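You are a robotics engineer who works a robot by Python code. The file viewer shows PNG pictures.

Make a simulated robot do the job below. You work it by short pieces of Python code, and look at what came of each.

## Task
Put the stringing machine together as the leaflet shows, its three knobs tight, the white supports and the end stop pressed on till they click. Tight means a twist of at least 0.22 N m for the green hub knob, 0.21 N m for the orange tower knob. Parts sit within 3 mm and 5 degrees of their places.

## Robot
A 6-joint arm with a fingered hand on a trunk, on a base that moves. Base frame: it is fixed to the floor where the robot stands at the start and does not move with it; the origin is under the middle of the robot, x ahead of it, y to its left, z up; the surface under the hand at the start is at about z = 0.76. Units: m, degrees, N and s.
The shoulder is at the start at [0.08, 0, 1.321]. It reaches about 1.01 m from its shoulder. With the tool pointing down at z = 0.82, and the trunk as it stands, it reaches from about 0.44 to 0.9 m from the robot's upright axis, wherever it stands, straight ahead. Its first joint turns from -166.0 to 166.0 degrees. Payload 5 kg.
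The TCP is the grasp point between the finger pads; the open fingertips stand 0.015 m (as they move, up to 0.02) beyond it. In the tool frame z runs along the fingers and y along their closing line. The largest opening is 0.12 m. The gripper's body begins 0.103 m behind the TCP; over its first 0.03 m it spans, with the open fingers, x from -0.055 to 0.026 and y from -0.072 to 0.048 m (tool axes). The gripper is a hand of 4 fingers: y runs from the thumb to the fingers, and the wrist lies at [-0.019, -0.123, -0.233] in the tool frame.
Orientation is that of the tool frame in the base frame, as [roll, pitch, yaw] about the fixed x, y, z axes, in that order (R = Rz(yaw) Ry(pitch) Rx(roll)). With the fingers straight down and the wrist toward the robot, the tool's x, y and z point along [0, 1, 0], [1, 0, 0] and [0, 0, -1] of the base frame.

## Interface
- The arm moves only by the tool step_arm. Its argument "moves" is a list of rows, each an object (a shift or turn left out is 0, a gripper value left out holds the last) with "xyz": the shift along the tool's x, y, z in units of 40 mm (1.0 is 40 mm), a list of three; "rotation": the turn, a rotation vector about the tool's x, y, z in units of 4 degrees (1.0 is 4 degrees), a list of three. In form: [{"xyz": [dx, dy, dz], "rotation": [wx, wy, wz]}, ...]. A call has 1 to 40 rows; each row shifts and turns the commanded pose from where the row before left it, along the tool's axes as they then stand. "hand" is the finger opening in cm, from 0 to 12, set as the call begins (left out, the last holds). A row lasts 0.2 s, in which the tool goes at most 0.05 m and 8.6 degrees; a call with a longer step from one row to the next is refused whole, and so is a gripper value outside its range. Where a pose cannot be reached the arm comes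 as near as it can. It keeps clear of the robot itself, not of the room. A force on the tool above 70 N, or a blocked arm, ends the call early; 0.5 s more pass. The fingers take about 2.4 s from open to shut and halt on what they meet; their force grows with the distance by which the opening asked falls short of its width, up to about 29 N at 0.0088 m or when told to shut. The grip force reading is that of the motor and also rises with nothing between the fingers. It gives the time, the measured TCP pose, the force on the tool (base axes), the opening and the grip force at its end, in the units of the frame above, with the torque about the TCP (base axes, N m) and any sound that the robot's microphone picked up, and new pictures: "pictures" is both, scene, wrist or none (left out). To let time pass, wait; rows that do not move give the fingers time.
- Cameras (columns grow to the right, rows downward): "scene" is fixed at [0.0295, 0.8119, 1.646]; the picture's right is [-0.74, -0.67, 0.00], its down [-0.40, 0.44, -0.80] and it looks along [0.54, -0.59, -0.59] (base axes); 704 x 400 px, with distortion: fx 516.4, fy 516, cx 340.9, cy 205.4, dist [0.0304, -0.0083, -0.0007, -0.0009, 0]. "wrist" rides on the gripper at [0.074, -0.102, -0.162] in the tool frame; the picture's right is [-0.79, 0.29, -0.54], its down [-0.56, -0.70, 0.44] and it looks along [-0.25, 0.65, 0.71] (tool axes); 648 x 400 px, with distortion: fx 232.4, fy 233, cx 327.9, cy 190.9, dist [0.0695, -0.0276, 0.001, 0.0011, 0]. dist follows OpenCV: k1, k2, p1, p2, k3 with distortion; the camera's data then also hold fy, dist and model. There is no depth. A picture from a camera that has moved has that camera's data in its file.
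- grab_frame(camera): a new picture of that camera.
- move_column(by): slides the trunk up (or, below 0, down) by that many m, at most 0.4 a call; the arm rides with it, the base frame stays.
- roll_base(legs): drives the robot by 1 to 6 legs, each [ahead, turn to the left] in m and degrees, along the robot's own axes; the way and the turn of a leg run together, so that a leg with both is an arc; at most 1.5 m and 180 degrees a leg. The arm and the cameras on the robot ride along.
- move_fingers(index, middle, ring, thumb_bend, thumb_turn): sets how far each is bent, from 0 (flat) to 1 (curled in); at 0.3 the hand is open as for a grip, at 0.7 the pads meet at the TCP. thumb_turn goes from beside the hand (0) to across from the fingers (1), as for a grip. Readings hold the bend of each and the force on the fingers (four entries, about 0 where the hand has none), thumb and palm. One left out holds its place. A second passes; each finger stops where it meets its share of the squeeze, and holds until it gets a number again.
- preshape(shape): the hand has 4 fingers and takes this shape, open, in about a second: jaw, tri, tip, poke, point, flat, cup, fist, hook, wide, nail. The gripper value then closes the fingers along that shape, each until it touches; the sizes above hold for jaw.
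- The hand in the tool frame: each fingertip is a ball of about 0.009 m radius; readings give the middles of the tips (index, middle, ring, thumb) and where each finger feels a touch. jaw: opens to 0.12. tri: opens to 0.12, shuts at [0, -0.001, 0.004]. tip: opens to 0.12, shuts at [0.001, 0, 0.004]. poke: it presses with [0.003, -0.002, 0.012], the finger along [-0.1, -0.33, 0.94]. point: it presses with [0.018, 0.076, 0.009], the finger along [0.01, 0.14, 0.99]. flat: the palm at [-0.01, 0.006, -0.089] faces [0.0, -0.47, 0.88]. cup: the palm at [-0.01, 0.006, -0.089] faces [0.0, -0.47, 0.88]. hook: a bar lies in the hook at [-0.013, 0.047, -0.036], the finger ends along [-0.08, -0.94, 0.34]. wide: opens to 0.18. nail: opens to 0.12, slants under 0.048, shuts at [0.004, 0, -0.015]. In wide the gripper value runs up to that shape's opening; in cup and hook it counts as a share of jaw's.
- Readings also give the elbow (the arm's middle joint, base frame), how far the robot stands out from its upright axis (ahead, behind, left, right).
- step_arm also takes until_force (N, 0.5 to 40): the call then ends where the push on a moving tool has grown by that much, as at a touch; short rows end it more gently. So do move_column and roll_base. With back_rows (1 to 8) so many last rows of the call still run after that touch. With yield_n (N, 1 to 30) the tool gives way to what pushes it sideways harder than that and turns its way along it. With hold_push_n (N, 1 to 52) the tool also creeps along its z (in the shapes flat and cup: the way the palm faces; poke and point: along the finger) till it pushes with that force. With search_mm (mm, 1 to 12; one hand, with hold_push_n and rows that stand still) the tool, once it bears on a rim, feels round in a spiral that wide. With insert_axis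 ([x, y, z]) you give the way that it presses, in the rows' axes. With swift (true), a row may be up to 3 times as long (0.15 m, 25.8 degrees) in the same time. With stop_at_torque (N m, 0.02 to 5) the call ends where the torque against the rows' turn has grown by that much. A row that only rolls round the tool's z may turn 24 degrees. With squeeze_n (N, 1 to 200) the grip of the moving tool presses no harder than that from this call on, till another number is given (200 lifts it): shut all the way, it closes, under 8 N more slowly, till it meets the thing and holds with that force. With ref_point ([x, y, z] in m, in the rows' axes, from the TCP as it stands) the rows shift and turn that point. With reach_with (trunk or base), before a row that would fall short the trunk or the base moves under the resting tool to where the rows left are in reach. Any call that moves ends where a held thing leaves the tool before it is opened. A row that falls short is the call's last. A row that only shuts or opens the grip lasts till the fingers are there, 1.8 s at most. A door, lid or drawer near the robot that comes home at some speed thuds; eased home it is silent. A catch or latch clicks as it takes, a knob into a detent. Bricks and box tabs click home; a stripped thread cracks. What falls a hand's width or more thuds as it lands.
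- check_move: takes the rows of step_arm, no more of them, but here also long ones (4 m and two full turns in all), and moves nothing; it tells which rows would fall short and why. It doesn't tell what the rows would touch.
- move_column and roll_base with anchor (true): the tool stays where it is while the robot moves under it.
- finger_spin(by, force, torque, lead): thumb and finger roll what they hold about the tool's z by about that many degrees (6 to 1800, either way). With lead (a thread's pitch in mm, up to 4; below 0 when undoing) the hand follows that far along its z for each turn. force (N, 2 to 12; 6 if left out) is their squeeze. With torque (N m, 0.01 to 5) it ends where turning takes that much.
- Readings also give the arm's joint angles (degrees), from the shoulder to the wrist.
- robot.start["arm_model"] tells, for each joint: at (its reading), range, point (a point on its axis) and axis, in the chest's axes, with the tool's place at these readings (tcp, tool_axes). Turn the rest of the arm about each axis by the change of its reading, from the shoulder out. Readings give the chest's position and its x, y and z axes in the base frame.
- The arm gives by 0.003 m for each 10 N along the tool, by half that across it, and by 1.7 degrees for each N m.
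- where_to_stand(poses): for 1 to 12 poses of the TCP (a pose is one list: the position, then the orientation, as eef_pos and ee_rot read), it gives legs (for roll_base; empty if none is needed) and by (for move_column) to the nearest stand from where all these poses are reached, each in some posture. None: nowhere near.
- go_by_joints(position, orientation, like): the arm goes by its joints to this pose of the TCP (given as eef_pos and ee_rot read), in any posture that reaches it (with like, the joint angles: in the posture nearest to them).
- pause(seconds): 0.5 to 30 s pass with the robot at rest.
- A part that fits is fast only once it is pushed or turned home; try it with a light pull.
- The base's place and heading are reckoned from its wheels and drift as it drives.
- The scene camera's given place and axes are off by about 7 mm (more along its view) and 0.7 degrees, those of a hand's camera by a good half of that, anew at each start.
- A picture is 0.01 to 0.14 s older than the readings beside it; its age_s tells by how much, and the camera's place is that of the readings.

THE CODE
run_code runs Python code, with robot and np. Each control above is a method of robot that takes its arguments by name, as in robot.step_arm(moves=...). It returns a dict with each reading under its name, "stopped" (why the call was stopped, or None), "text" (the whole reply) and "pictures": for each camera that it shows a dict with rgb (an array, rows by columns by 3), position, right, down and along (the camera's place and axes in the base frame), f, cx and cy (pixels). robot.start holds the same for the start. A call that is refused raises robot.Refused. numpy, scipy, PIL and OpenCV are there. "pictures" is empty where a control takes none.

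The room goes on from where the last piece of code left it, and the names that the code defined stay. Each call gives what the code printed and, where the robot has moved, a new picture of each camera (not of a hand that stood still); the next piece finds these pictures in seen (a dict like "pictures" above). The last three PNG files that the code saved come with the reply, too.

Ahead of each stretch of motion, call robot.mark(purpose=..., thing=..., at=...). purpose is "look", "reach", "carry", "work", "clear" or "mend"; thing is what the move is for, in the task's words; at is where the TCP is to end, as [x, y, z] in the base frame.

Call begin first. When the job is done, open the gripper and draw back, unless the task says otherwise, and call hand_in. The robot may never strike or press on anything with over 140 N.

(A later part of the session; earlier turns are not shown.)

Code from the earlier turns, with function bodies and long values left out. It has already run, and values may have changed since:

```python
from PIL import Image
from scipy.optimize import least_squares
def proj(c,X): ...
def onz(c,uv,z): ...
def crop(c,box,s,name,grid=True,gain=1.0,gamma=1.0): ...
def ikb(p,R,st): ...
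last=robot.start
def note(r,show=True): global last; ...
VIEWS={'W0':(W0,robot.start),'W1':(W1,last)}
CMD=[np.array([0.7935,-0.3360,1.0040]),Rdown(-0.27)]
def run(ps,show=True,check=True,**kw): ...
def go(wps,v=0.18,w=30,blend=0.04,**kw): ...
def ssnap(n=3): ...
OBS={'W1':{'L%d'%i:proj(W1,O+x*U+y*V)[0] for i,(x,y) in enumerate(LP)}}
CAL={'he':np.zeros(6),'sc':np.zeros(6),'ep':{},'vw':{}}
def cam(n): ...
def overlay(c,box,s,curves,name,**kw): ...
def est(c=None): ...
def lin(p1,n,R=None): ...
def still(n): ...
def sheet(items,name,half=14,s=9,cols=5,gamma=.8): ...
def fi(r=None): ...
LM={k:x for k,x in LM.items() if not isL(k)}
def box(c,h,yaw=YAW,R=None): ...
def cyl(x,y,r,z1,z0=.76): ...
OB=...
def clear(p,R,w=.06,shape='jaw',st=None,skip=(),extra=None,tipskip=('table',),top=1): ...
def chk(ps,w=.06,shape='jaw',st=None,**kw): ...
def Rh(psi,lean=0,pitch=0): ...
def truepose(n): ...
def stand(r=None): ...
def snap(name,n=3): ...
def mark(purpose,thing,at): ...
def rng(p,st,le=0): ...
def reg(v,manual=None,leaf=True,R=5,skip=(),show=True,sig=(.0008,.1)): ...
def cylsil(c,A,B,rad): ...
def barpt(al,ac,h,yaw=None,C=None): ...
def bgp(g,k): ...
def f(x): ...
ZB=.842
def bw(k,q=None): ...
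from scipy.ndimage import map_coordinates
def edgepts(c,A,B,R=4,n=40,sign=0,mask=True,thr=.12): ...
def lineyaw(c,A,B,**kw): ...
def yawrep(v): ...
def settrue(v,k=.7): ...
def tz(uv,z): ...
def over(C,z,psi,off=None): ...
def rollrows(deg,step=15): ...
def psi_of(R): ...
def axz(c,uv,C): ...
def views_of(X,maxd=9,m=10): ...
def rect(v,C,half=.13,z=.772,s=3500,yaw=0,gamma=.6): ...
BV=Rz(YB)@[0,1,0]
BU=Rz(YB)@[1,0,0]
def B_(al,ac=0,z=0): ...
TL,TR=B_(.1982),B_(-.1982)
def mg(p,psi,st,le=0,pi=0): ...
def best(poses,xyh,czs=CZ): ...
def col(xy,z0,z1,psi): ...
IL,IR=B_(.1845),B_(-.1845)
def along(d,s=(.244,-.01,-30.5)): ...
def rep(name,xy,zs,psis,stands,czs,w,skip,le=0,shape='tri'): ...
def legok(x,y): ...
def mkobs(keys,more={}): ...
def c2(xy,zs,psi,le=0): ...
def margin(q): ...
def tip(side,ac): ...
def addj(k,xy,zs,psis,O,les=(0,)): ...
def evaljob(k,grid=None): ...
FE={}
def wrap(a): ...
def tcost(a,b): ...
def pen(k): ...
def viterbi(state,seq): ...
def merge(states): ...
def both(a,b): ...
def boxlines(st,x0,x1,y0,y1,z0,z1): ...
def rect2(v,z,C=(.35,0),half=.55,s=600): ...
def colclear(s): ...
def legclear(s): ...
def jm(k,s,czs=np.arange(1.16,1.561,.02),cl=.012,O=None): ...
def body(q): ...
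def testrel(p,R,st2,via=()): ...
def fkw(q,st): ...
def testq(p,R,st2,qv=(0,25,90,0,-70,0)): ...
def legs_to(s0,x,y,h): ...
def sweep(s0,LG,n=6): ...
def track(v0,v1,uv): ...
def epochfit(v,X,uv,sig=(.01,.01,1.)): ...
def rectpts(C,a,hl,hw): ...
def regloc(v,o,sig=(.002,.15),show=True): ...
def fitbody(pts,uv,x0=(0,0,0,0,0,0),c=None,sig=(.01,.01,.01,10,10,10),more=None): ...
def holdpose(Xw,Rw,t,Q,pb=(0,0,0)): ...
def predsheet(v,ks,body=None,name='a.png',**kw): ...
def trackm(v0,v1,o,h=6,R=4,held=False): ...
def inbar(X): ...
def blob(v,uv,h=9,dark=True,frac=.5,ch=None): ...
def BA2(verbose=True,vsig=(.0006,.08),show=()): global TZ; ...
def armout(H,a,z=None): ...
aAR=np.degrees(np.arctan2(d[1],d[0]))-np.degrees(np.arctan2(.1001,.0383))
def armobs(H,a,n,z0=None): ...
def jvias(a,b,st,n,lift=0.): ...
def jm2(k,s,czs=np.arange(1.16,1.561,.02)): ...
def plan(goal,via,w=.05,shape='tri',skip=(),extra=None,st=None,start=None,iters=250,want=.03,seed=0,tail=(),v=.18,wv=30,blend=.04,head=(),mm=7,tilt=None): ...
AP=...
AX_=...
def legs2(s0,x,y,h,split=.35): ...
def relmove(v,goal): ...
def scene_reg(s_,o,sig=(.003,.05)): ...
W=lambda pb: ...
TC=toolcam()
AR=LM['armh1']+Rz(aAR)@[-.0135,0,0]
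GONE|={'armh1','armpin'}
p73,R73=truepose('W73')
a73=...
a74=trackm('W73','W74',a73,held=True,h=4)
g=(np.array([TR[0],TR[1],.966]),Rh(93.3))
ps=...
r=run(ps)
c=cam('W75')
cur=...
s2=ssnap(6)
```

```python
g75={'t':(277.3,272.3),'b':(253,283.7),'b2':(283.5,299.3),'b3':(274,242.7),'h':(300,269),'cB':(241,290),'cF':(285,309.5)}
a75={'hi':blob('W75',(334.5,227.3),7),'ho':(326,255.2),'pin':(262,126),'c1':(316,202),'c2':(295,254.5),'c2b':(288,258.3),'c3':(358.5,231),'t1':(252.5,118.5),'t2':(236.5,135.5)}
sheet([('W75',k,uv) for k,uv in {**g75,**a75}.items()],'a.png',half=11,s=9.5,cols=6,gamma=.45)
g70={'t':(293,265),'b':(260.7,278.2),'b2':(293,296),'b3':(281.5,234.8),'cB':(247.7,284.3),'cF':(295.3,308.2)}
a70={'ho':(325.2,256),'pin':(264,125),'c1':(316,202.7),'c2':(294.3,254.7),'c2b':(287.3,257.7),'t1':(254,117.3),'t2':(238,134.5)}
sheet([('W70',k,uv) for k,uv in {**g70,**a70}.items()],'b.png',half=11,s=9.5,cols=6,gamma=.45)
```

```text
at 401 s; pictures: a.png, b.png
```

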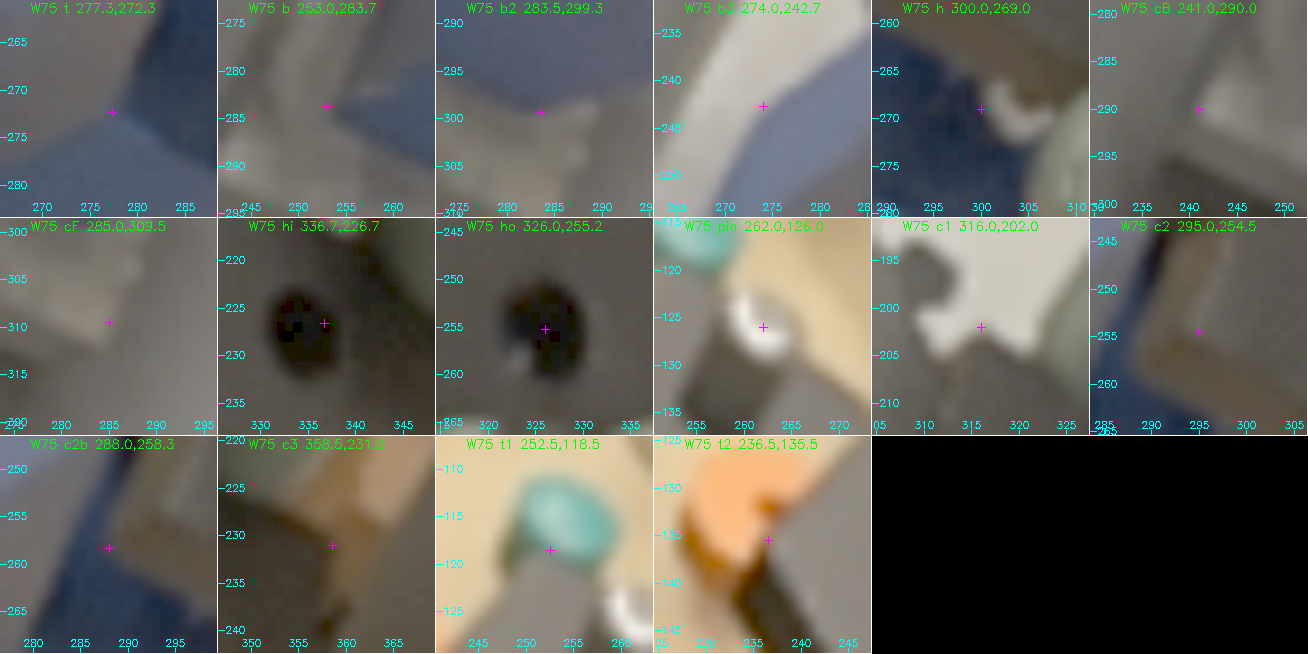

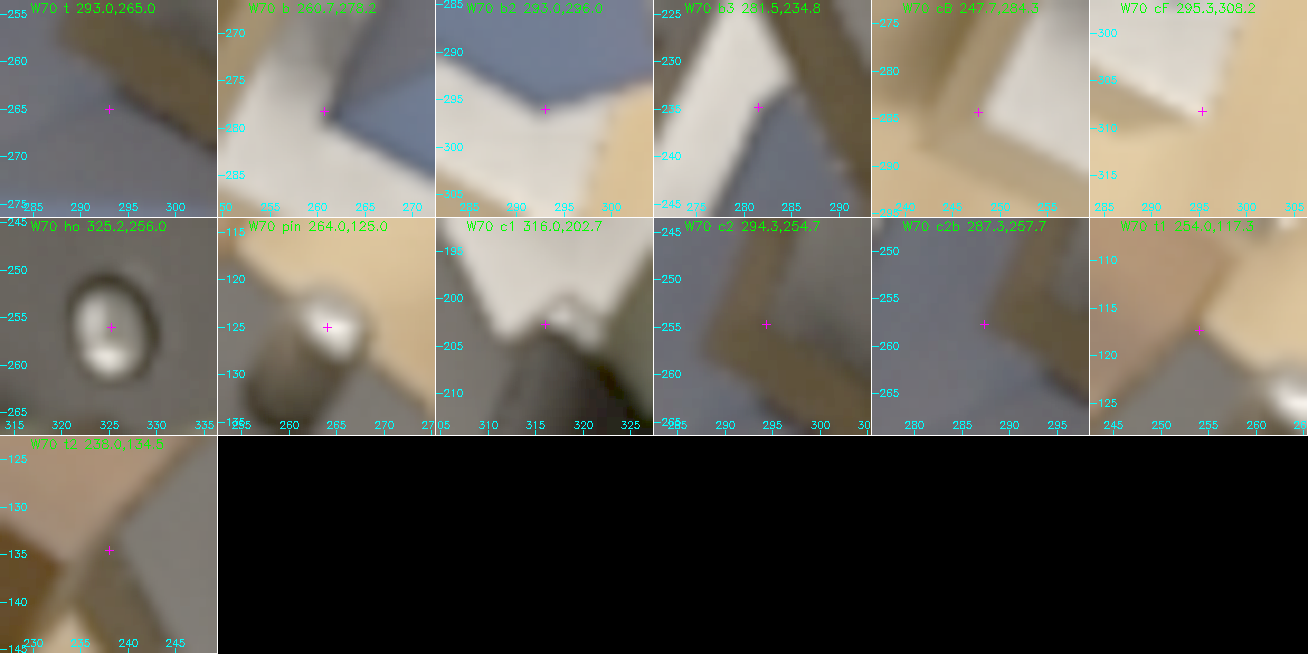

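```python
g75={'t':(277.6,272.3),'b':(253.2,284),'b2':(283.5,299.3),'b3':(274.5,243),'cB':(240.7,290.3),'cF':(285,310.8),'g':blob('W75',(330.5,160),4,ch=1),'pt':(304.6,268.3)}
a75={'hi':(334.5,227.7),'ho':(326,255.4),'pin':(262,125.8),'c1':(316,202.3),'c2':(294.7,254.3),'c2b':(288.3,258.3),'c3':(358.5,231),'t1':(252,118.7)}
g70={'b':(260.7,278.8),'b2':(293,296.2),'b3':(281.7,235.2),'cB':(248,284.6),'cF':(295.2,309.3),'g':blob('W70',(338,145.5),4,ch=1)}
a70={'ho':(325.2,256),'pin':(263.8,124.8),'c1':(315.7,202.7),'c2':(294.3,254.7),'c2b':(287.3,257.7),'t1':(254,117.3),'t2':(238,134.5)}
def site(side):
    P=lambda al,ac,z:B_(side*al,side*ac,z)
    return {'t':P(.2247,.0199,.9112),'b':P(.2247,.0199,.8418),'b2':P(.2247,-.0199,.8418),'b3':P(.1717,.0199,.8418),'cB':P(.2345,.0278,.8418),'cF':P(.2345,-.0278,.8418),'g':P(0,0,.8615),'pt':P(.2117,0,.9225)}
def armoff(v,g,a,side,zt=.004):
    S=site(side); LM.update({'_'+k:S[k] for k in g}); old=dict(OBS.get(v,{})); regloc(v,{'_'+k:g[k] for k in g},sig=(.002,.08)); OBS[v]=old
    t,Q=fitbody([AP[k] for k in a],list(a.values()),more=lambda x:[(x[1]+.0002)/.0005,(x[2]-zt)/.0005]); p,R=truepose(v)
    for nm,pb in(('inner',(0,.0135,.012)),('outer',(0,-.0135,.012)),('tip+',(.1,.052,0)),('tip-',(-.1,.052,0))): print('  ',nm,(inbar(p+R@(t+Q@np.array(pb)))*[side,side,1]).round(4))
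    return t,Q
armoff('W70',g70,a70,1); t,Q=armoff('W75',g75,a75,-1,.0035); print(truepose('W75')[0],est()[0],CMD[0])
```

```text
regloc W70 [ 1.5 -1.5  0.7] [-0.01 -0.01 -0.03] {'_b': [-0.7, -0.1], '_b2': [-0.1, -0.2], '_b3': [-0.3, -1.3], '_cB': [0.1, 0.4], '_cF': [0.5, 0.0], '_g': [0.7, 1.1]}
t mm [-0.4 -0.3  4.7] +- [0.2 0.3 0.4] rot [ 0.4  2.7 -0.4] +- [0.7 0.4 0.2] res [[0.6, 0.0], [-0.3, 0.5], [0.4, -0.6], [-0.2, -0.1], [-0.4, 0.5], [-0.3, 0.3], [0.4, -0.7]]
   inner [ 0.1842 -0.0001  0.9116]
   outer [0.2112 0.0001 0.9111]
   tip+ [0.1453 0.0995 0.9251]
   tip- [ 0.1466 -0.1005  0.9235]
regloc W75 [-2.  -1.5  0.1] [-0.06 -0.01 -0.06] {'_t': [-0.7, -0.3], '_b': [-0.2, 0.2], '_b2': [-0.6, 0.2], '_b3': [-0.7, 0.3], '_cB': [1.4, -0.4], '_cF': [0.1, 0.5], '_g': [0.6, 0.3], '_pt': [0.8, -2.0]}
t mm [-0.3  0.   3.9] +- [0.2 0.2 0.4] rot [ 1.4  2.  -1. ] +- [0.5 0.3 0.2] res [[0.1, 0.6], [0.6, -0.1], [-0.1, 0.1], [-0.2, -0.6], [0.2, 0.0], [-0.7, -0.1], [0.2, 0.1], [-0.0, -0.1]]
   inner [0.1854 0.0025 0.9504]
   outer [0.2124 0.0022 0.9509]
   tip+ [0.1478 0.1026 0.9647]
   tip- [ 0.1456 -0.0973  0.9584]
[ 0.6951 -0.0775  0.9666] [ 0.6976 -0.0758  0.9666] [ 0.6974 -0.0769  0.966 ]
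at 401 s; pictures: none, as the robot has not moved
```

```python
CMD[0],CMD[1]=truepose('W75')
g=holdpose(B_(-.1978,0,.944),Rh(93.3+.2),t,Q,(0,0,.012)); print(g[0]-CMD[0],margin(ikb(*g,stand())))
r=run(lin(g[0],3,g[1])); fi()
c=snap('W76'); S=site(-1); LM.update({'_'+k:S[k] for k in g75}); CAL['vw']['W76']=CAL['vw']['W75']
g76={k[1:]:v for k,v in trackm('W75','W76',{'_'+k:v for k,v in g75.items()},h=5).items()}
sheet([('W76',k,uv) for k,uv in {**g76,**a75}.items()],'a.png',half=11,s=9.5,cols=6,gamma=.45)
g76.pop('pt',None); armoff('W76',g76,a75,-1,.0035);
```

```text
[ 0.0018  0.0009 -0.0067] 11.345309165465181
t 401.9 pos [0.7023, -0.079, 0.9607] rot [178.7, 1.8, -177.7] F [-0.2, 0.4, -2.6] T [-0.06, -0.01, 0.03] w 0.0455 ff 24.7 q [-4.1, 35.1, 0.0, 52.5, 35.3, -103.4, -114.6] stop None
{'touch': [[0.0124, 0.0268, 0.0047], [-0.0109, 0.0275, 0.0038], None, [0.0014, -0.0272, 0.0038]], "joints allow a turn about the tool's z of": [270.0, -50.0]}
   meas-cmd mm [3.7 1.9 0.8] deg [-0.08  0.21  0.06]
   tips [0.0124, 0.033, 0.0042] [-0.0098, 0.0322, 0.0044] [0.0014, -0.0344, 0.0032] forces [11.4, 11.4, 0.0, 0.0, 22.8, 0.0] bend [0.54, 0.54, 1.0, 0.55, 1.0]
regloc W76 [-1.5 -2.4 -1.7] [-0.02 -0.01 -0.06] {'_t': [-0.5, -0.8], '_b': [0.8, 1.3], '_b2': [-0.8, 0.1], '_b3': [-0.7, -0.1], '_cB': [1.4, -0.5], '_cF': [-0.0, 0.5], '_g': [0.8, 0.1]}
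t mm [-0.3  0.   3.9] +- [0.2 0.2 0.4] rot [ 1.4  2.  -1. ] +- [0.5 0.3 0.2] res [[0.1, 0.6], [0.6, -0.1], [-0.1, 0.1], [-0.2, -0.6], [0.2, 0.0], [-0.7, -0.1], [0.2, 0.1], [-0.0, -0.1]]
   inner [ 0.1837 -0.0011  0.9437]
   outer [ 0.2107 -0.0012  0.9438]
   tip+ [0.1456 0.099  0.9559]
   tip- [ 0.1447 -0.101   0.9555]
at 402 s; pictures: scene, wrist, a.png
```

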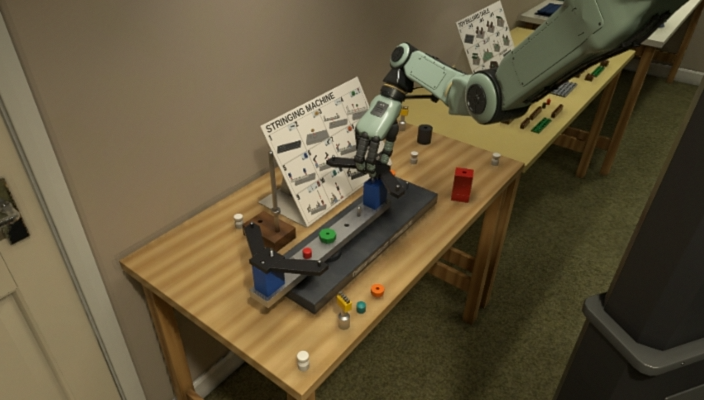

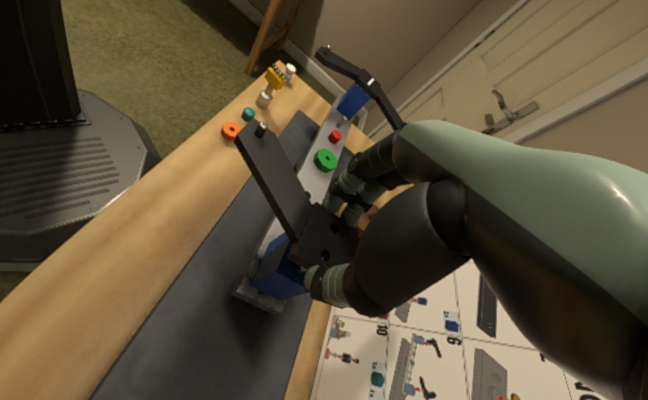

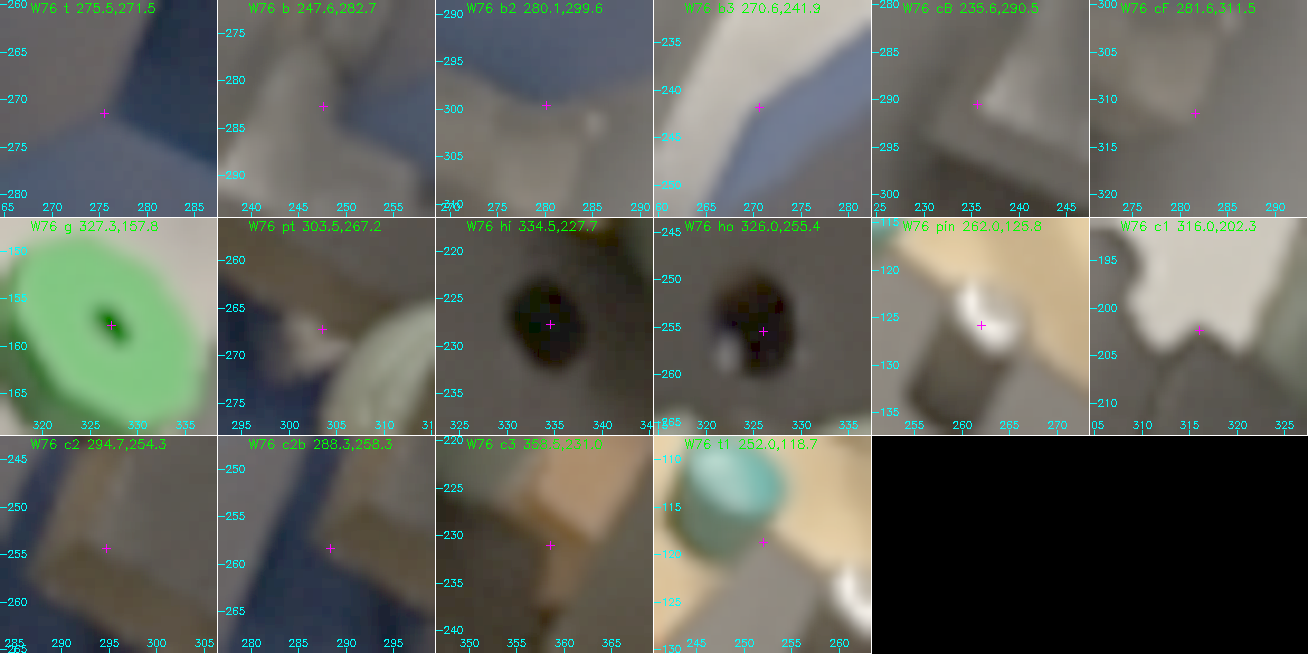

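```python
a76={'hi':(334.1,227.6),'ho':(325.2,255),'pin':(262.5,125.3),'c1':(315.7,202.2),'c2':(293.7,253.8),'c2b':(287.2,257.6),'c3':(358.2,231),'t1':(252.6,118.3)}
g76['b']=(248.8,284.2); t,Q=armoff('W76',g76,a76,-1,.0035); p,R=truepose('W76')
off=inbar(p+R@(t+Q@np.array([0,0,.012])))-[-.1978,0,0]; print(off)
p0=CMD[0].copy(); p1=p0-off[0]*BV-off[1]*BU
ps=[(p1+[0,0,-.0005],CMD[1]),(p1+[0,0,-.001],CMD[1])]+[(p1+[0,0,-.001-.0335*k/12],CMD[1]) for k in range(1,13)]
r=run(ps,until_force=6); fi(); print(r.get('touch'),est()[0], est()[0]-p0)
c=snap('W77'); crop(c,(220,110,400,310),4.6,'b.png',gamma=.5)
```

```text
regloc W76 [-1.8 -2.3 -1.5] [-0.03 -0.   -0.08] {'_t': [-0.2, -0.6], '_b': [-0.1, -0.0], '_b2': [-0.5, 0.2], '_b3': [-0.5, 0.1], '_cB': [1.7, -0.4], '_cF': [0.2, 0.6], '_g': [0.9, 0.2]}
t mm [ 0.2 -0.1  4.1] +- [0.2 0.2 0.4] rot [ 1.1  1.9 -0.4] +- [0.5 0.3 0.2] res [[0.0, 0.5], [0.6, 0.1], [-0.2, 0.1], [-0.1, -0.7], [0.2, -0.1], [-0.5, -0.1], [0.2, 0.3], [-0.0, -0.1]]
   inner [ 0.1837 -0.0004  0.9438]
   outer [ 0.2107 -0.0002  0.9437]
   tip+ [0.1446 0.0994 0.9559]
   tip- [ 0.1459 -0.1006  0.9559]
[0.0006 0.0003 0.9437]
t 405.1 pos [0.6999, -0.0802, 0.9275] rot [178.8, 1.8, -177.6] F [-0.1, 1.1, -0.1] T [-0.15, 0.04, 0.01] w 0.0456 ff 25.0 q [-4.0, 36.8, 0.0, 43.9, 34.4, -97.7, -118.7] stop None
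{'touch': [[0.0114, 0.0267, 0.0047], [-0.0111, 0.0278, 0.0038], None, [-0.0002, -0.0281, 0.0046]], "joints allow a turn about the tool's z of": [250.0, -20.0]}
   meas-cmd mm [1.5 1.3 2.1] deg [-0.18  0.2   0.15]
   tips [0.0124, 0.033, 0.0042] [-0.0098, 0.0322, 0.0044] [-0.0004, -0.0341, 0.0032] forces [11.5, 12.4, 0.1, 0.0, 23.5, 0.0] bend [0.54, 0.54, 1.0, 0.55, 1.0]
[[0.0114, 0.0267, 0.0047], [-0.0111, 0.0278, 0.0038], None, [-0.0002, -0.0281, 0.0046]] [ 0.699  -0.0753  0.9277] [ 0.002   0.0013 -0.0322]
at 405 s; pictures: scene, wrist, b.png
```

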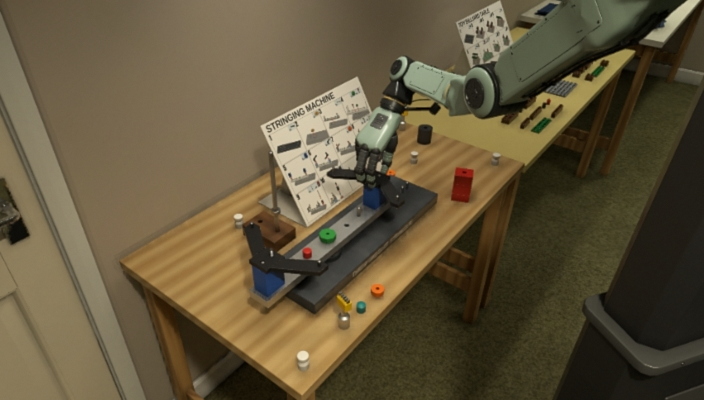

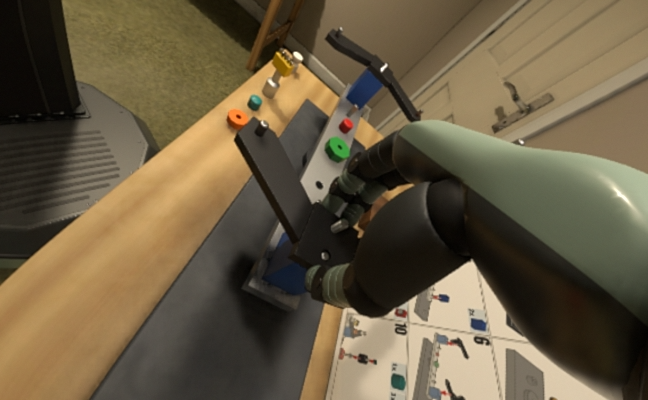

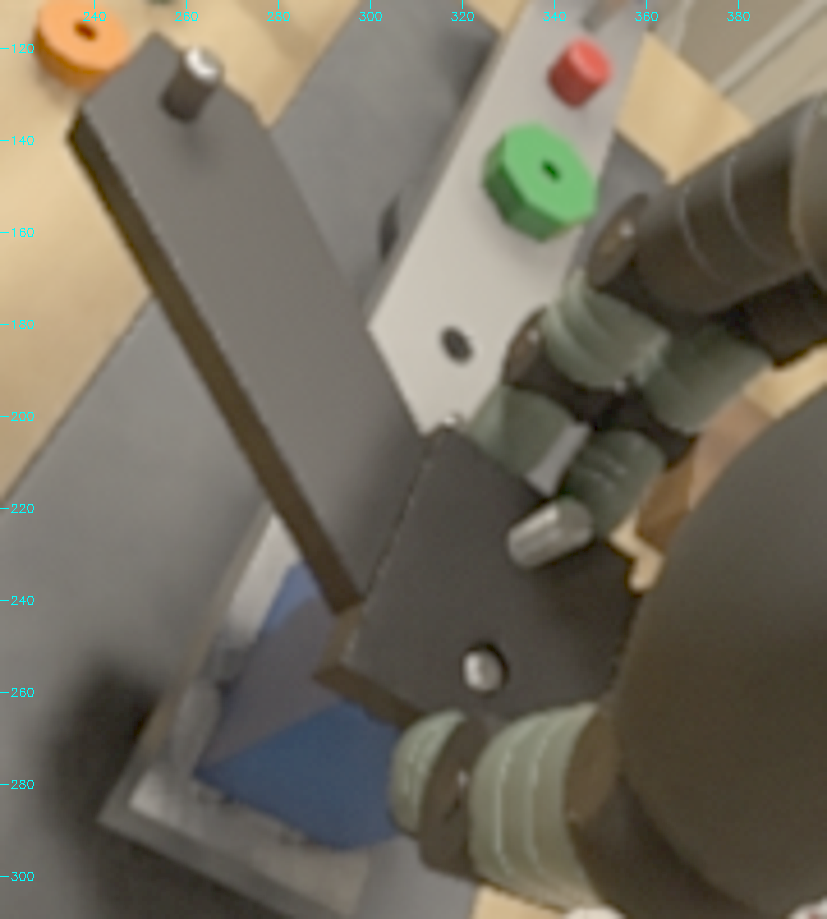

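```python
OB.update(armobs(B_(-.1845,0,.9232),93.3,'mR')); s=stand()
KR=['pk or1','pk or2','kn L','kn R','pk clampL','cl R lean','pk clampR','cl L','cl R','pk wB','pk wR','pk wBL','pk wFL','su LB','su LF','su RB','su RF','pk red 28','red -86','pk rod','rod','pk teal','teal']
SS=[along(d,s[:3]) for d in(0,.08,.16,.24)]+[(.2,-.12,0),(.25,-.05,0)]
print(np.round(SS,2).tolist())
for k in KR:
    old=FE[k]; evaljob(k,SS); o=FE[k]; FE[k]=old; print('%-10s'%k,' | '.join('%2d@%.2f psi%4d c%2d'%(o[x][0],o[x][1],o[x][3],o[x][2]*1e3) if x in o else ' '*19 for x in SS))
```

```text
[[0.1, 0.09, -28.95], [0.17, 0.05, -28.95], [0.24, 0.01, -28.95], [0.31, -0.03, -28.95], [0.2, -0.12, 0.0], [0.25, -0.05, 0.0]]
pk or1     28@1.28 psi -90 c16 | 33@1.40 psi -90 c16 | 37@1.48 psi -90 c16 | 41@1.56 psi -90 c16 | 31@1.48 psi -90 c16 | 39@1.52 psi -90 c16
pk or2     27@1.56 psi  90 c19 | 16@1.56 psi  90 c19 | 11@1.56 psi 120 c21 | 29@1.52 psi   0 c50 | 28@1.56 psi 120 c21 | 12@1.56 psi 120 c21
kn L       32@1.56 psi  30 c50 | 22@1.56 psi  90 c50 | 16@1.48 psi  90 c50 | 13@1.44 psi  90 c50 | 40@1.56 psi  60 c50 | 25@1.48 psi  60 c50
kn R       37@1.56 psi   0 c50 | 27@1.52 psi   0 c50 | 10@1.44 psi   0 c50 |                     | 20@1.48 psi  30 c50 |  8@1.44 psi  30 c50
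pk clampL                      |                     | 20@1.44 psi  70 c13 | 30@1.48 psi  70 c13 | 12@1.28 psi  70 c13 |  5@1.32 psi  70 c13
cl R lean  34@1.48 psi   3 c50 | 18@1.44 psi   3 c50 |  8@1.40 psi   3 c50 |                     | 20@1.48 psi   3 c50 |  7@1.40 psi   3 c50
pk clampR                      |                     |                     | 38@1.28 psi -59 c50 | 22@1.20 psi -59 c50 | 23@1.20 psi -59 c50
cl L       31@1.48 psi   3 c50 | 21@1.44 psi   3 c50 | 14@1.44 psi   3 c50 | 12@1.44 psi   3 c50 | 33@1.56 psi   3 c50 | 19@1.48 psi   3 c50
cl R       42@1.56 psi   3 c50 | 22@1.48 psi   3 c50 |  6@1.40 psi   3 c50 |                     | 16@1.44 psi   3 c50 |                    
pk wB      38@1.20 psi -30 c50 | 44@1.36 psi -60 c50 | 51@1.44 psi -30 c50 | 54@1.48 psi -30 c50 | 52@1.44 psi -30 c50 | 51@1.44 psi -30 c50
pk wR      39@1.24 psi -60 c50 | 45@1.36 psi -60 c50 | 49@1.44 psi -60 c50 | 51@1.48 psi -90 c50 | 44@1.52 psi -90 c50 | 42@1.48 psi -90 c50
pk wBL                         | 21@1.24 psi -60 c42 |                     |                     |  7@1.20 psi -60 c23 |                    
pk wFL     19@1.32 psi  60 c32 | 14@1.28 psi  60 c32 | 12@1.48 psi  30 c50 | 12@1.48 psi  60 c32 | 26@1.32 psi  60 c32 | 19@1.56 psi -30 c46
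su LB      50@1.56 psi  30 c50 | 41@1.52 psi  30 c50 | 37@1.56 psi  60 c50 | 28@1.56 psi  90 c50 | 49@1.56 psi  30 c50 | 41@1.56 psi  60 c50
su LF      25@1.52 psi  60 c50 | 22@1.56 psi  90 c50 | 15@1.48 psi  90 c50 | 14@1.56 psi 120 c50 | 32@1.56 psi  90 c50 | 17@1.48 psi  90 c50
su RB      49@1.56 psi   0 c50 | 45@1.56 psi   0 c50 | 36@1.56 psi  30 c50 | 21@1.56 psi  60 c50 | 42@1.56 psi   0 c50 | 35@1.56 psi  30 c50
su RF      29@1.56 psi  30 c50 | 16@1.48 psi  30 c50 |  7@1.52 psi  60 c50 |  6@1.56 psi -30 c50 | 11@1.48 psi  60 c50 |                    
pk red 28  26@1.48 psi  28 c50 | 29@1.56 psi  28 c50 | 22@1.56 psi  28 c50 | 16@1.56 psi  28 c50 | 21@1.52 psi  28 c50 | 20@1.56 psi  28 c50
red -86    38@1.56 psi -87 c50 | 33@1.56 psi -87 c50 | 29@1.56 psi -87 c50 | 12@1.48 psi -87 c50 | 21@1.56 psi -87 c50 | 27@1.56 psi -87 c50
pk rod     41@1.56 psi   0 c50 | 35@1.56 psi   0 c50 | 32@1.56 psi  30 c50 | 29@1.56 psi  30 c50 | 37@1.56 psi  30 c50 | 32@1.56 psi  30 c50
rod        22@1.56 psi -30 c50 | 16@1.56 psi -30 c50 | 12@1.56 psi -30 c50 |                     | 11@1.56 psi -30 c50 |  8@1.56 psi -30 c50
pk teal    31@1.56 psi  90 c12 | 19@1.56 psi 120 c17 | 14@1.48 psi -30 c50 | 25@1.48 psi   0 c37 | 32@1.56 psi 120 c17 | 13@1.56 psi 120 c17
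teal       19@1.56 psi -30 c50 | 13@1.56 psi -30 c50 |  8@1.56 psi -30 c50 |                     |  7@1.56 psi   0 c50 |  6@1.56 psi -30 c50
at 405 s; pictures: none, as the robot has not moved
```

```python
Image.fromarray(np.hstack([rect('W2',LM['or1'],z=.779,half=.025,s=9000,gamma=.8),rect('W73',LM['or1'],z=.779,half=.025,s=9000,gamma=.8),rect('W43',LM['or2'],z=.779,half=.025,s=9000,gamma=.8)])).save('a.png')
def polyfit(v,C,z,n,r0,mask):
    "fit a regular polygon to the top face outline (the half away from the side faces is exact)"
    c=cam(v) if isinstance(v,str) else v; out=[]
    for a in np.arange(0,360,3):
        rr=np.linspace(r0*.6,r0*1.35,60); X=np.c_[C[0]+rr*np.cos(np.radians(a)),C[1]+rr*np.sin(np.radians(a)),0*rr+z]; uv=proj(c,X)
        P=np.array([map_coordinates(c['rgb'][...,k].astype(float),[uv[:,1],uv[:,0]],order=1) for k in range(3)]).T; g=mask(P); d=g[:-4]-g[4:]; i=d.argmax(); out.append((a,rr[i+2],d[i]))
    out=np.array(out); a=np.radians(out[:,0]); Pn=np.c_[out[:,1]*np.cos(a),out[:,1]*np.sin(a)]; best=None
    for a0 in np.arange(0,360/n,6):
        def f(x): d=Pn-x[:2]; th=(np.degrees(np.arctan2(d[:,1],d[:,0]))-x[3]+180/n)%(360/n)-180/n; return (np.linalg.norm(d,axis=1)*np.cos(np.radians(th))-x[2])/.0002
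        r=least_squares(f,[0,0,r0*.95,a0],loss='cauchy',x_scale=[.001]*3+[3])
        if best is None or r.cost<best.cost: best=r
    x=best.x; print('centre',(np.array(C[:2])+x[:2]).round(4),'apothem %.4f flats at %.1f'%(x[2],x[3]%(360/n)),'med res %.2f mm'%(np.median(abs(best.fun))*.2)); return np.array(C[:2])+x[:2],x[2],x[3]%(360/n)
om=lambda P:2*P[:,0]-P[:,1]-P[:,2]
for v,k in(('W2','or1'),('W73','or1'),('W72','or1'),('W43','or2'),('W41','or2')): polyfit(v,LM[k],.779,10,.016,om)
```

```text
centre [ 0.8161 -0.3044] apothem 0.0154 flats at 25.1 med res 0.11 mm
centre [ 0.8158 -0.3049] apothem 0.0153 flats at 22.4 med res 0.24 mm
centre [ 0.8159 -0.3045] apothem 0.0154 flats at 24.1 med res 0.24 mm
centre [0.5319 0.116 ] apothem 0.0153 flats at 25.1 med res 0.08 mm
centre [0.5317 0.1163] apothem 0.0154 flats at 24.5 med res 0.12 mm
at 405 s; pictures: a.png
```

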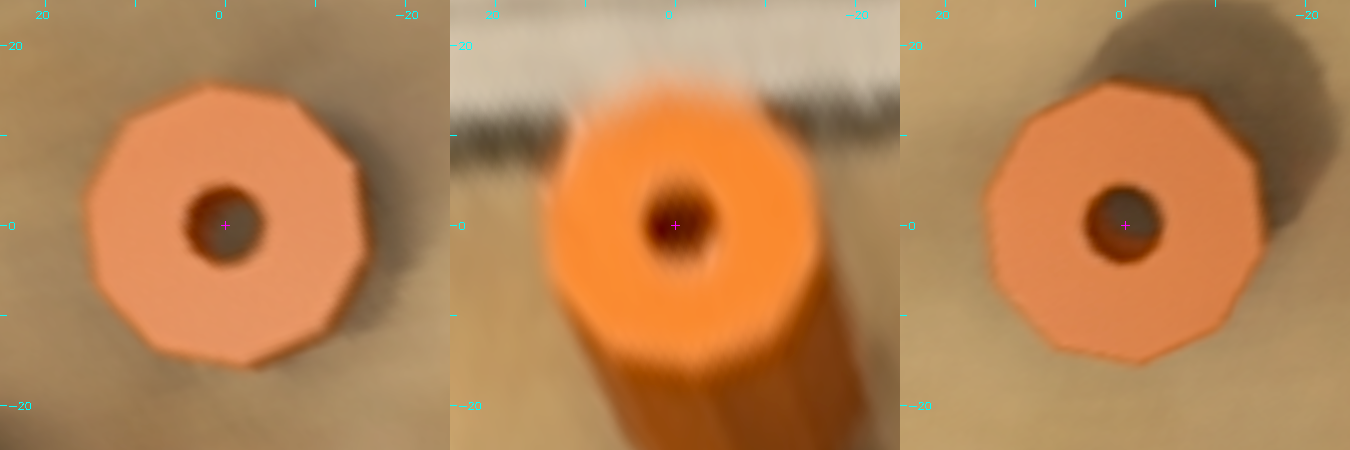

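```python
OB['plate']=box([.6935,-.003,.7785],[.084,.273,.0185],3.5); print(LM['baseBR'],LM['baseFL'],LM['baseBL'])
for k in('or1','or2'):
    X=LM[k]
    for psi in(-119,-83,-47,-11,25,61,97):
        o=[]
        for cz in(1.26,1.32,1.38,1.44,1.5,1.555):
            r=[clear([X[0],X[1],z],Rh(psi),.042,'tip',(*s[:3],cz),skip=(k,'table')) for z in(.777,.82)]; m=min(x[1] for x in r)
            if m>4: c=min(x[0] for x in r); o.append('%.2f: m%.0f %.0f %s/%s'%(cz,m,c[0]*1e3,c[1],c[2]))
        print(k,psi,' | '.join(o))
for cz in(1.3,1.4,1.48,1.555): print(cz,'R',rng([*IR[:2],.945],(*s[:3],cz)),'|',rng([*IR[:2],.995],(*s[:3],cz)),' L',rng([*IL[:2],.945],(*s[:3],cz)),'|',rng([*IL[:2],.995],(*s[:3],cz)))
```

```text
[ 0.794  -0.2707  0.7962] [0.5935 0.2641 0.7968] [0.761  0.2754 0.7971]
or1 -119 
or1 -83 1.26: m29 6 plate/thumb | 1.32: m28 6 plate/thumb
or1 -47 1.26: m39 -5 plate/thumb | 1.32: m45 -5 plate/thumb | 1.38: m32 -5 plate/thumb
or1 -11 1.26: m40 -2 leaflet/tip | 1.32: m40 -2 leaflet/tip | 1.38: m25 -2 leaflet/tip
or1 25 1.26: m22 -1 leaflet/tip
or1 61 
or1 97 
or2 -119 1.55: m8 12 mL2/flange
or2 -83 1.50: m12 -5 mL2/cam | 1.55: m20 -5 mL2/cam
or2 -47 1.32: m9 22 teal/thumb | 1.38: m7 22 teal/thumb | 1.44: m7 22 teal/thumb | 1.50: m7 22 teal/thumb | 1.55: m9 22 teal/thumb
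or2 -11 
or2 25 1.26: m6 24 plate/fing
or2 61 1.32: m11 19 teal/fing | 1.38: m18 19 teal/fing | 1.44: m17 19 teal/fing | 1.50: m18 19 teal/fing | 1.55: m21 19 teal/fing
or2 97 1.44: m8 10 teal/fing | 1.50: m17 10 teal/fing | 1.55: m24 10 teal/fing
1.3 R -55..35 | -  L -25..80 | 5..60
1.4 R -85..65 | -70..50  L -50..110 | -40..100
1.48 R -105..90 | -90..75  L -180..-180,-70..150,175..175 | -60..120
1.555 R -170..125 | -115..105  L -110..145 | -130..-130,-85..165
at 405 s; pictures: none, as the robot has not moved
```

```python
CMD[0],CMD[1]=est(); O2_=np.array([.5318,.1161,.779]); OB['or2']=cyl(*O2_[:2],.016,.779); OB['or1']=cyl(.816,-.3045,.016,.779)
mark('clear','black V arm',CMD[0]+[0,0,.05])
r=run(still(3),hand=6.6); fi()
r=go([(CMD[0]+[-.004,.004,.05],Rh(90))],v=.12)
mark('reach','orange tower knob',[O2_[0],O2_[1],.777])
r=note(robot.preshape(shape='tip'))
ps=plan((O2_+[0,0,.045],Rh(61)),[([.62,.06,.97],Rh(75)),([.545,.105,.89],Rh(63))],w=.08,shape='tip',iters=200,v=.18,wv=30,skip=('or2','teal'),tilt=0); chk(ps[-5:],.05,'tip')
```

```text
t 406.8 pos [0.7012, -0.0802, 0.9279] rot [178.6, 2.0, -177.7] F [-0.9, -1.0, -0.9] T [0.03, 0.01, -0.03] w 0.066 ff 0.1 q [-3.9, 36.9, 0.0, 43.5, 34.6, -97.5, -118.9] stop None
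{'mean force': [0.03, -0.04, 0.57], "joints allow a turn about the tool's z of": [250.0, -20.0]}
   meas-cmd mm [ 0.5 -0.6  0.2] deg [ 0.18 -0.2  -0.1 ]
   tips [0.0123, 0.0429, 0.0057] [-0.0117, 0.0429, 0.0047] [0.0003, -0.0429, 0.0035] forces [0.1, 0.0, 0.0, 0.0, 0.1, 0.1] bend [0.48, 0.48, 0.95, 0.48, 1.0]
t 408.3 pos [0.6978, -0.0766, 0.9767] rot [-179.8, 0.2, 179.8] F [0.4, 0.2, -0.2] T [0.0, -0.02, 0.04] w 0.0663 ff 0.0 q [-4.7, 33.5, 0.0, 58.6, 34.7, -105.9, -108.8] stop None
{"joints allow a turn about the tool's z of": [220.0, -70.0]}
   meas-cmd mm [ 1.1 -1.  -1. ] deg [-0.2  -0.2   0.04]
t 409.2 pos [0.6979, -0.0769, 0.9767] rot [-179.9, 0.2, 179.8] F [0.4, -0.4, -0.7] T [0.0, -0.01, -0.02] w 0.1093 ff 0.1 q [-4.6, 33.5, 0.0, 58.5, 34.7, -105.9, -108.8] stop None
rows 12 min joint margin 9 at 0 [(0.029, 'mR1', 'tip', 5), (0.038, 'biR', 'tip', 1), (0.04, 'plate', 'tip', 11), (0.041, 'mR0', 'tip', 0)]
via [([0.635, 0.055, 0.985], 68, 0), ([0.555, 0.109, 0.865], 63, 0)] len 0.33
rows 5 min joint margin 20 at 4 [(0.034, 'or2', 'tip', 4), (0.035, 'teal', 'tip', 4), (0.048, 'clampL', 'fing', 4), (0.048, 'plate', 'tip', 3)]
at 409 s; pictures: scene, wrist
```

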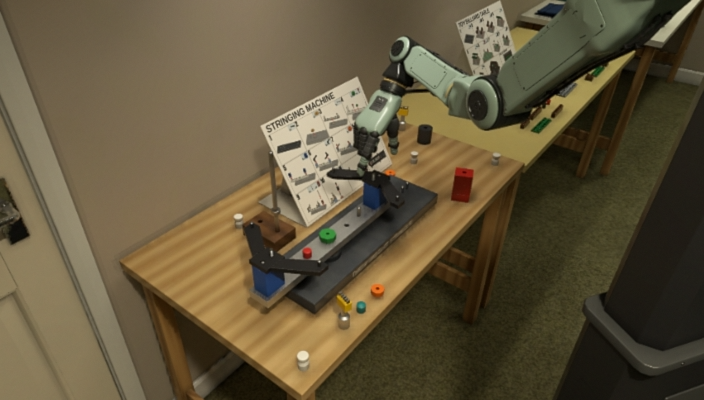

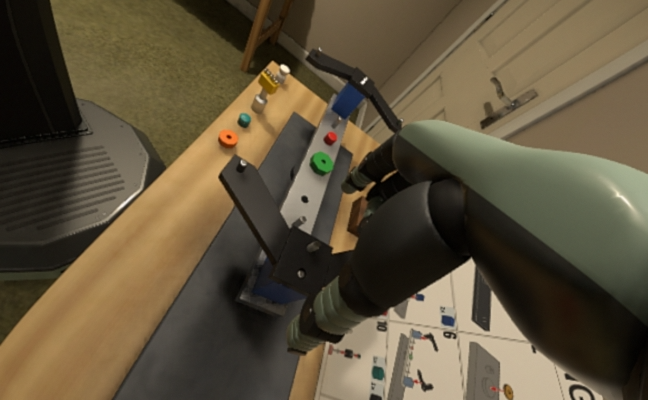

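```python
c=snap('W78')
r=run(ps,hand=4.5); fi()
c=snap('W79'); reg('W79'); crop(c,(0,0,648,400),2,'a.png')
c=cam('W79'); C_,ap,af=polyfit('W79',O2_,.779,10,.016,om); print(truepose('W79')[0],est()[0],CMD[0])
```

```text
t 414.2 pos [0.5361, 0.1141, 0.8213] rot [179.6, -0.1, 150.8] F [1.1, -0.2, 0.6] T [0.02, 0.0, 0.01] w 0.0446 ff 0.0 q [-19.5, -6.0, 0.0, 86.9, 37.3, -71.0, -79.9] stop None
{"joints allow a turn about the tool's z of": [210.0, -120.0]}
   meas-cmd mm [ 1.8  1.6 -2.7] deg [ 0.4  -0.11  0.04]
   tips [0.0007, 0.0309, 0.005] [-0.0122, -0.0039, -0.0558] [0.0003, -0.0328, 0.0035] forces [0.1, 0.0, 0.1, 0.0, 0.0, 0.1] bend [0.54, 0.93, 0.95, 0.55, 1.0]
no landmarks
centre [0.5324 0.1154] apothem 0.0151 flats at 23.4 med res 0.28 mm
[0.5353 0.1164 0.8209] [0.5346 0.1169 0.821 ] [0.5318 0.1161 0.824 ]
at 414 s; pictures: scene, wrist, a.png
```

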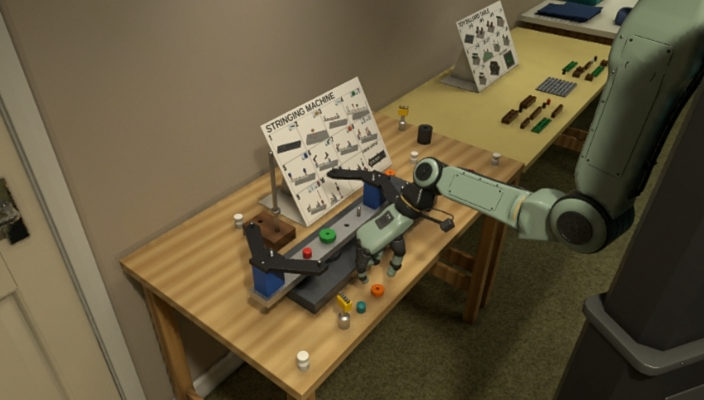

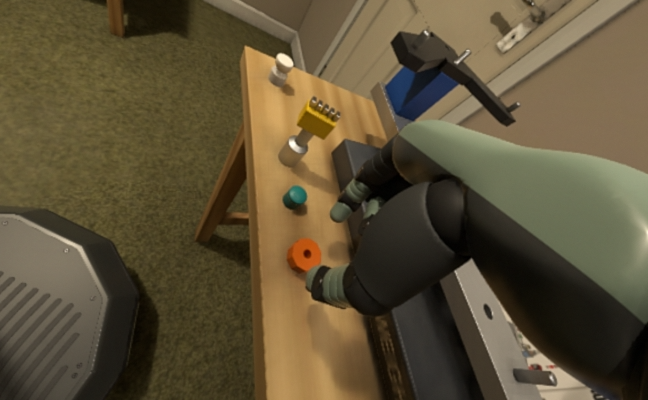

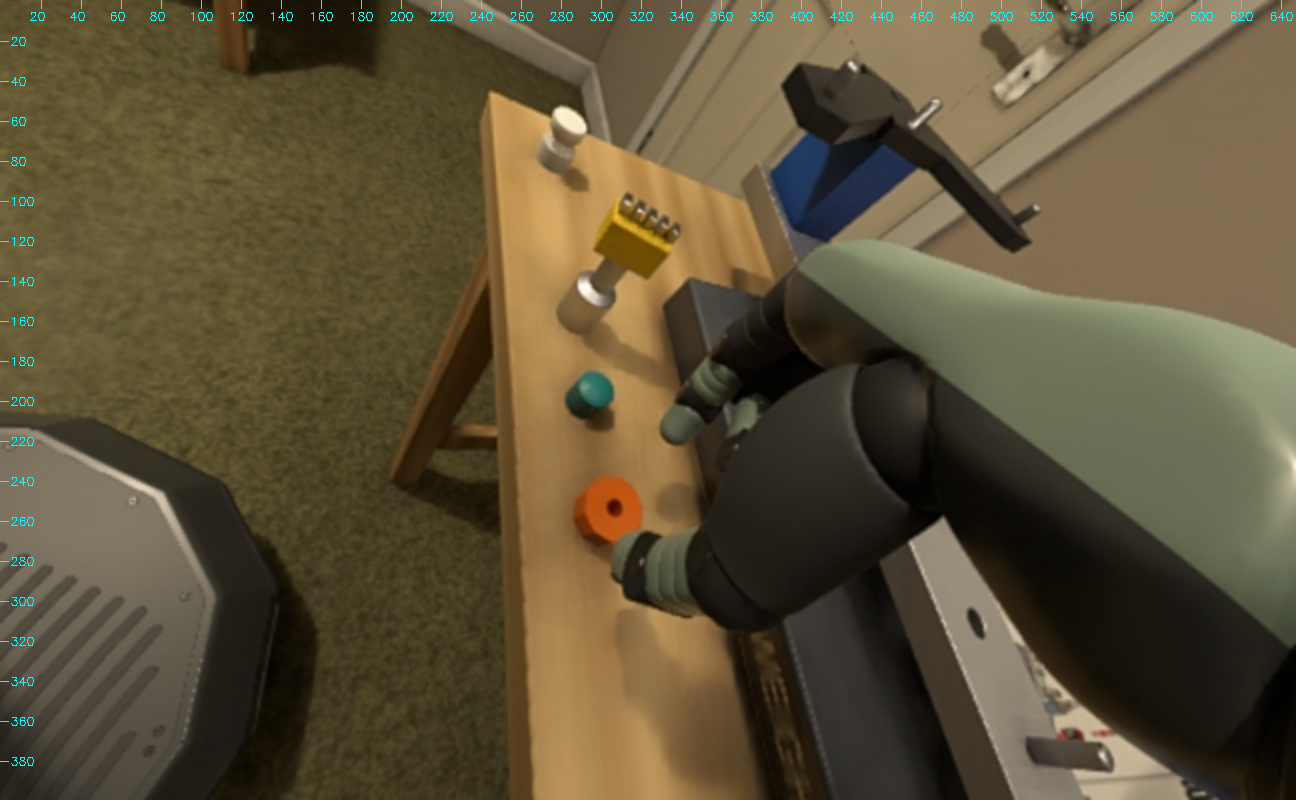

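```python
OBS['W79']={'or2':blob('W79',(306.5,253),7,ch=0)}; Xh=onz(cam('W79'),OBS['W79']['or2'],.779); print(Xh)
CMD[0],CMD[1]=truepose('W79'); KC_=(Xh[:2]+C_)/2
r=go([over(KC_,.795,60.5,(.0005,-.0005)),over(KC_,.7775,60.5,(.0005,-.0005))],v=.08,blend=.008,hand=4.2)
r=run(still(5),hand=1.5,squeeze_n=18); fi(); print(r.get('touch'),est()[0])
c=snap('W80'); crop(c,(290,195,375,280),10,'b.png',gamma=.7)
```

```text
[0.5324 0.1157 0.779 ]
t 415.6 pos [0.5327, 0.1114, 0.7784] rot [-179.8, 0.2, 150.4] F [1.0, -0.7, -0.2] T [-0.02, 0.01, 0.0] w 0.0423 ff 0.1 q [-19.7, -4.5, 0.0, 77.9, 38.3, -64.6, -84.2] stop None
{"joints allow a turn about the tool's z of": [50.0, -120.0]}
   meas-cmd mm [-2.9 -0.8  0.9] deg [-0.27 -0.08  0.14]
t 417.5 pos [0.5328, 0.1113, 0.7788] rot [-179.8, 0.2, 150.4] F [0.0, 0.7, -0.2] T [-0.04, 0.0, 0.01] w 0.0291 ff 8.6 q [-19.7, -4.5, 0.0, 78.0, 38.3, -64.7, -84.2] stop None
{'mean force': [-0.09, -0.13, 0.2], 'touch': [[-0.0011, 0.0158, 0.0044], None, None, [-0.0022, -0.0163, 0.0028]], "joints allow a turn about the tool's z of": [50.0, -120.0]}
   meas-cmd mm [-2.8 -0.9  1.3] deg [-0.27 -0.08  0.14]
   tips [0.0013, 0.0218, 0.0036] [-0.0107, -0.0032, -0.0688] [-0.0002, -0.0234, 0.0036] forces [6.8, 0.0, 0.1, 0.0, 6.7, 0.0] bend [0.61, 1.0, 1.0, 0.6, 1.0]
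[[-0.0011, 0.0158, 0.0044], None, None, [-0.0022, -0.0163, 0.0028]] [0.5306 0.116  0.7782]
at 418 s; pictures: scene, wrist, b.png
```

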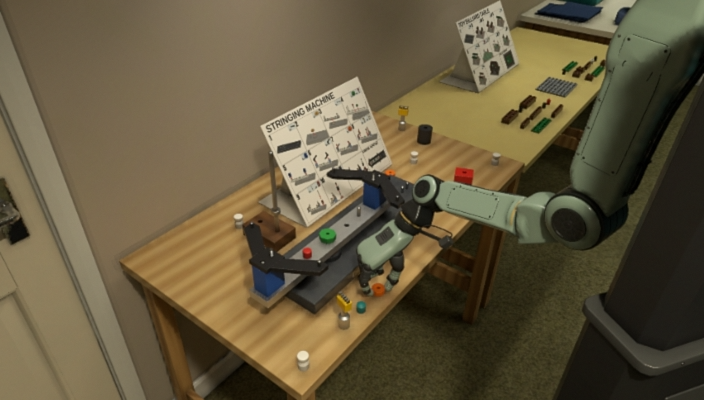

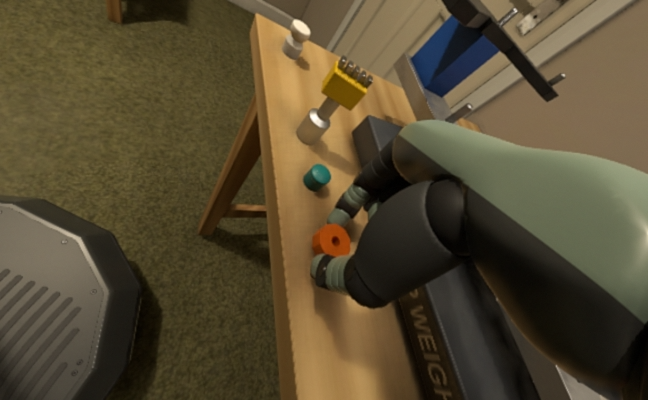

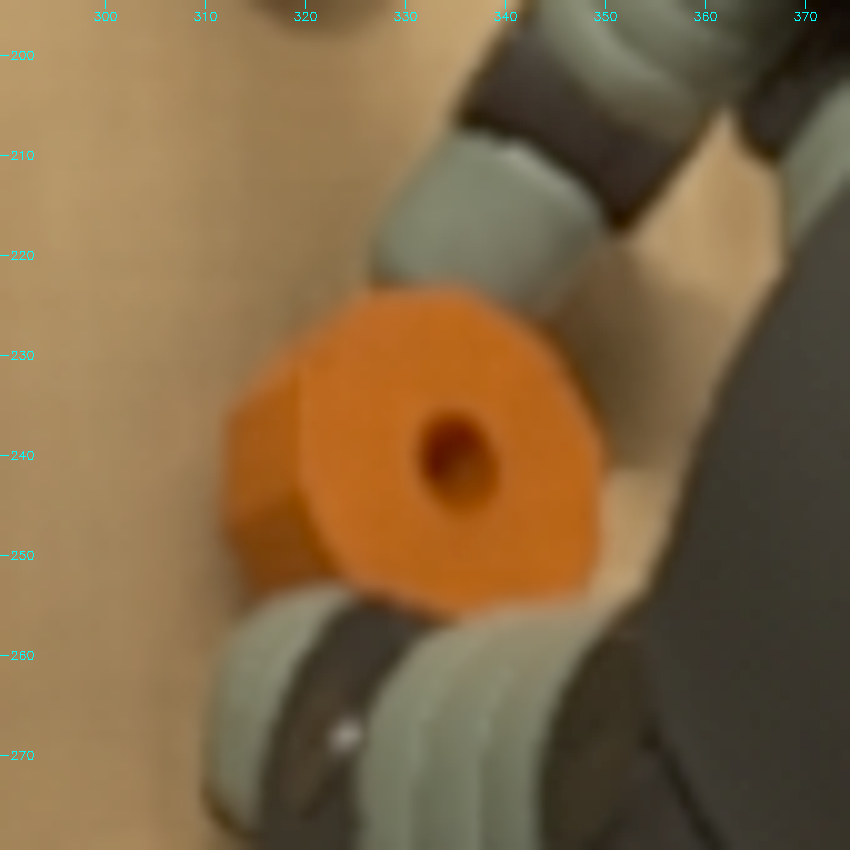

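```python
h80=blob('W80',(335.3,240.6),8,ch=0); print(h80,[tz(h80,z).round(4) for z in(-.002,-.001,0)])
TCi=dict(TC); TCi['rgb']=VIEWS['W80'][0]['rgb']; K=tz(h80,-.001)
top=np.array([(326.3,223.7),(335.3,223.3),(344.5,229.3),(350,240),(349.3,250.8),(319.5,230.5),(319.7,242),(324.7,252.5)])
d=tz(top,-.001)-K; print(np.linalg.norm(d,axis=1).round(4),(np.degrees(np.arctan2(d[:,1],d[:,0]))).round(0))
print(last['text'])
```

```text
[335.0946 240.5177] [array([-0.0011, -0.0008, -0.002 ]), array([-0.0016, -0.0002, -0.001 ]), array([-0.0021,  0.0004,  0.    ])]
[0.0158 0.0157 0.016  0.0163 0.0158 0.0164 0.0155 0.0155] [  36.   72.  110.  148. -176.    0.  -35.  -69.]
t: 417.5
eef_pos: [0.5328, 0.1113, 0.7788]
ee_rot: [-179.8, 0.2, 150.4]
wrist_force: [0.0, 0.7, -0.2]
mean force: [-0.09, -0.13, 0.2]
wrist_torque: [-0.04, 0.0, 0.01]
width: 0.0291
finger_force: 8.6
shape: tip
bend: [0.61, 1.0, 1.0, 0.6, 1.0]
finger forces: [6.8, 0.0, 0.1, 0.0, 6.7, 0.0]
fingertips: [[0.0013, 0.0218, 0.0036], [-0.0107, -0.0032, -0.0688], [-0.0328, -0.0054, -0.0778], [-0.0002, -0.0234, 0.0036]]
touch: [[-0.0011, 0.0158, 0.0044], -, -, [-0.0022, -0.0163, 0.0028]]
joint angles: [-19.7, -4.5, 0.0, 78.0, 38.3, -64.7, -84.2]
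elbow: [0.1763, 0.0501, 1.1441]
joints allow a turn about the tool's z of: [50.0, -120.0]
trunk travel left (down, up): [-0.835, 0.005]
robot x, y, heading: [0.0964, 0.0853, -29.0]
stands out: [0.428, 0.296, 0.338, 0.338]
chest position: [0.1024, 0.089, 1.5544]
chest axes: [[0.873, -0.4878, 0.0], [0.4878, 0.873, 0.0], [0.0, 0.0, 1.0]]
at 418 s; pictures: none, as the robot has not moved
```

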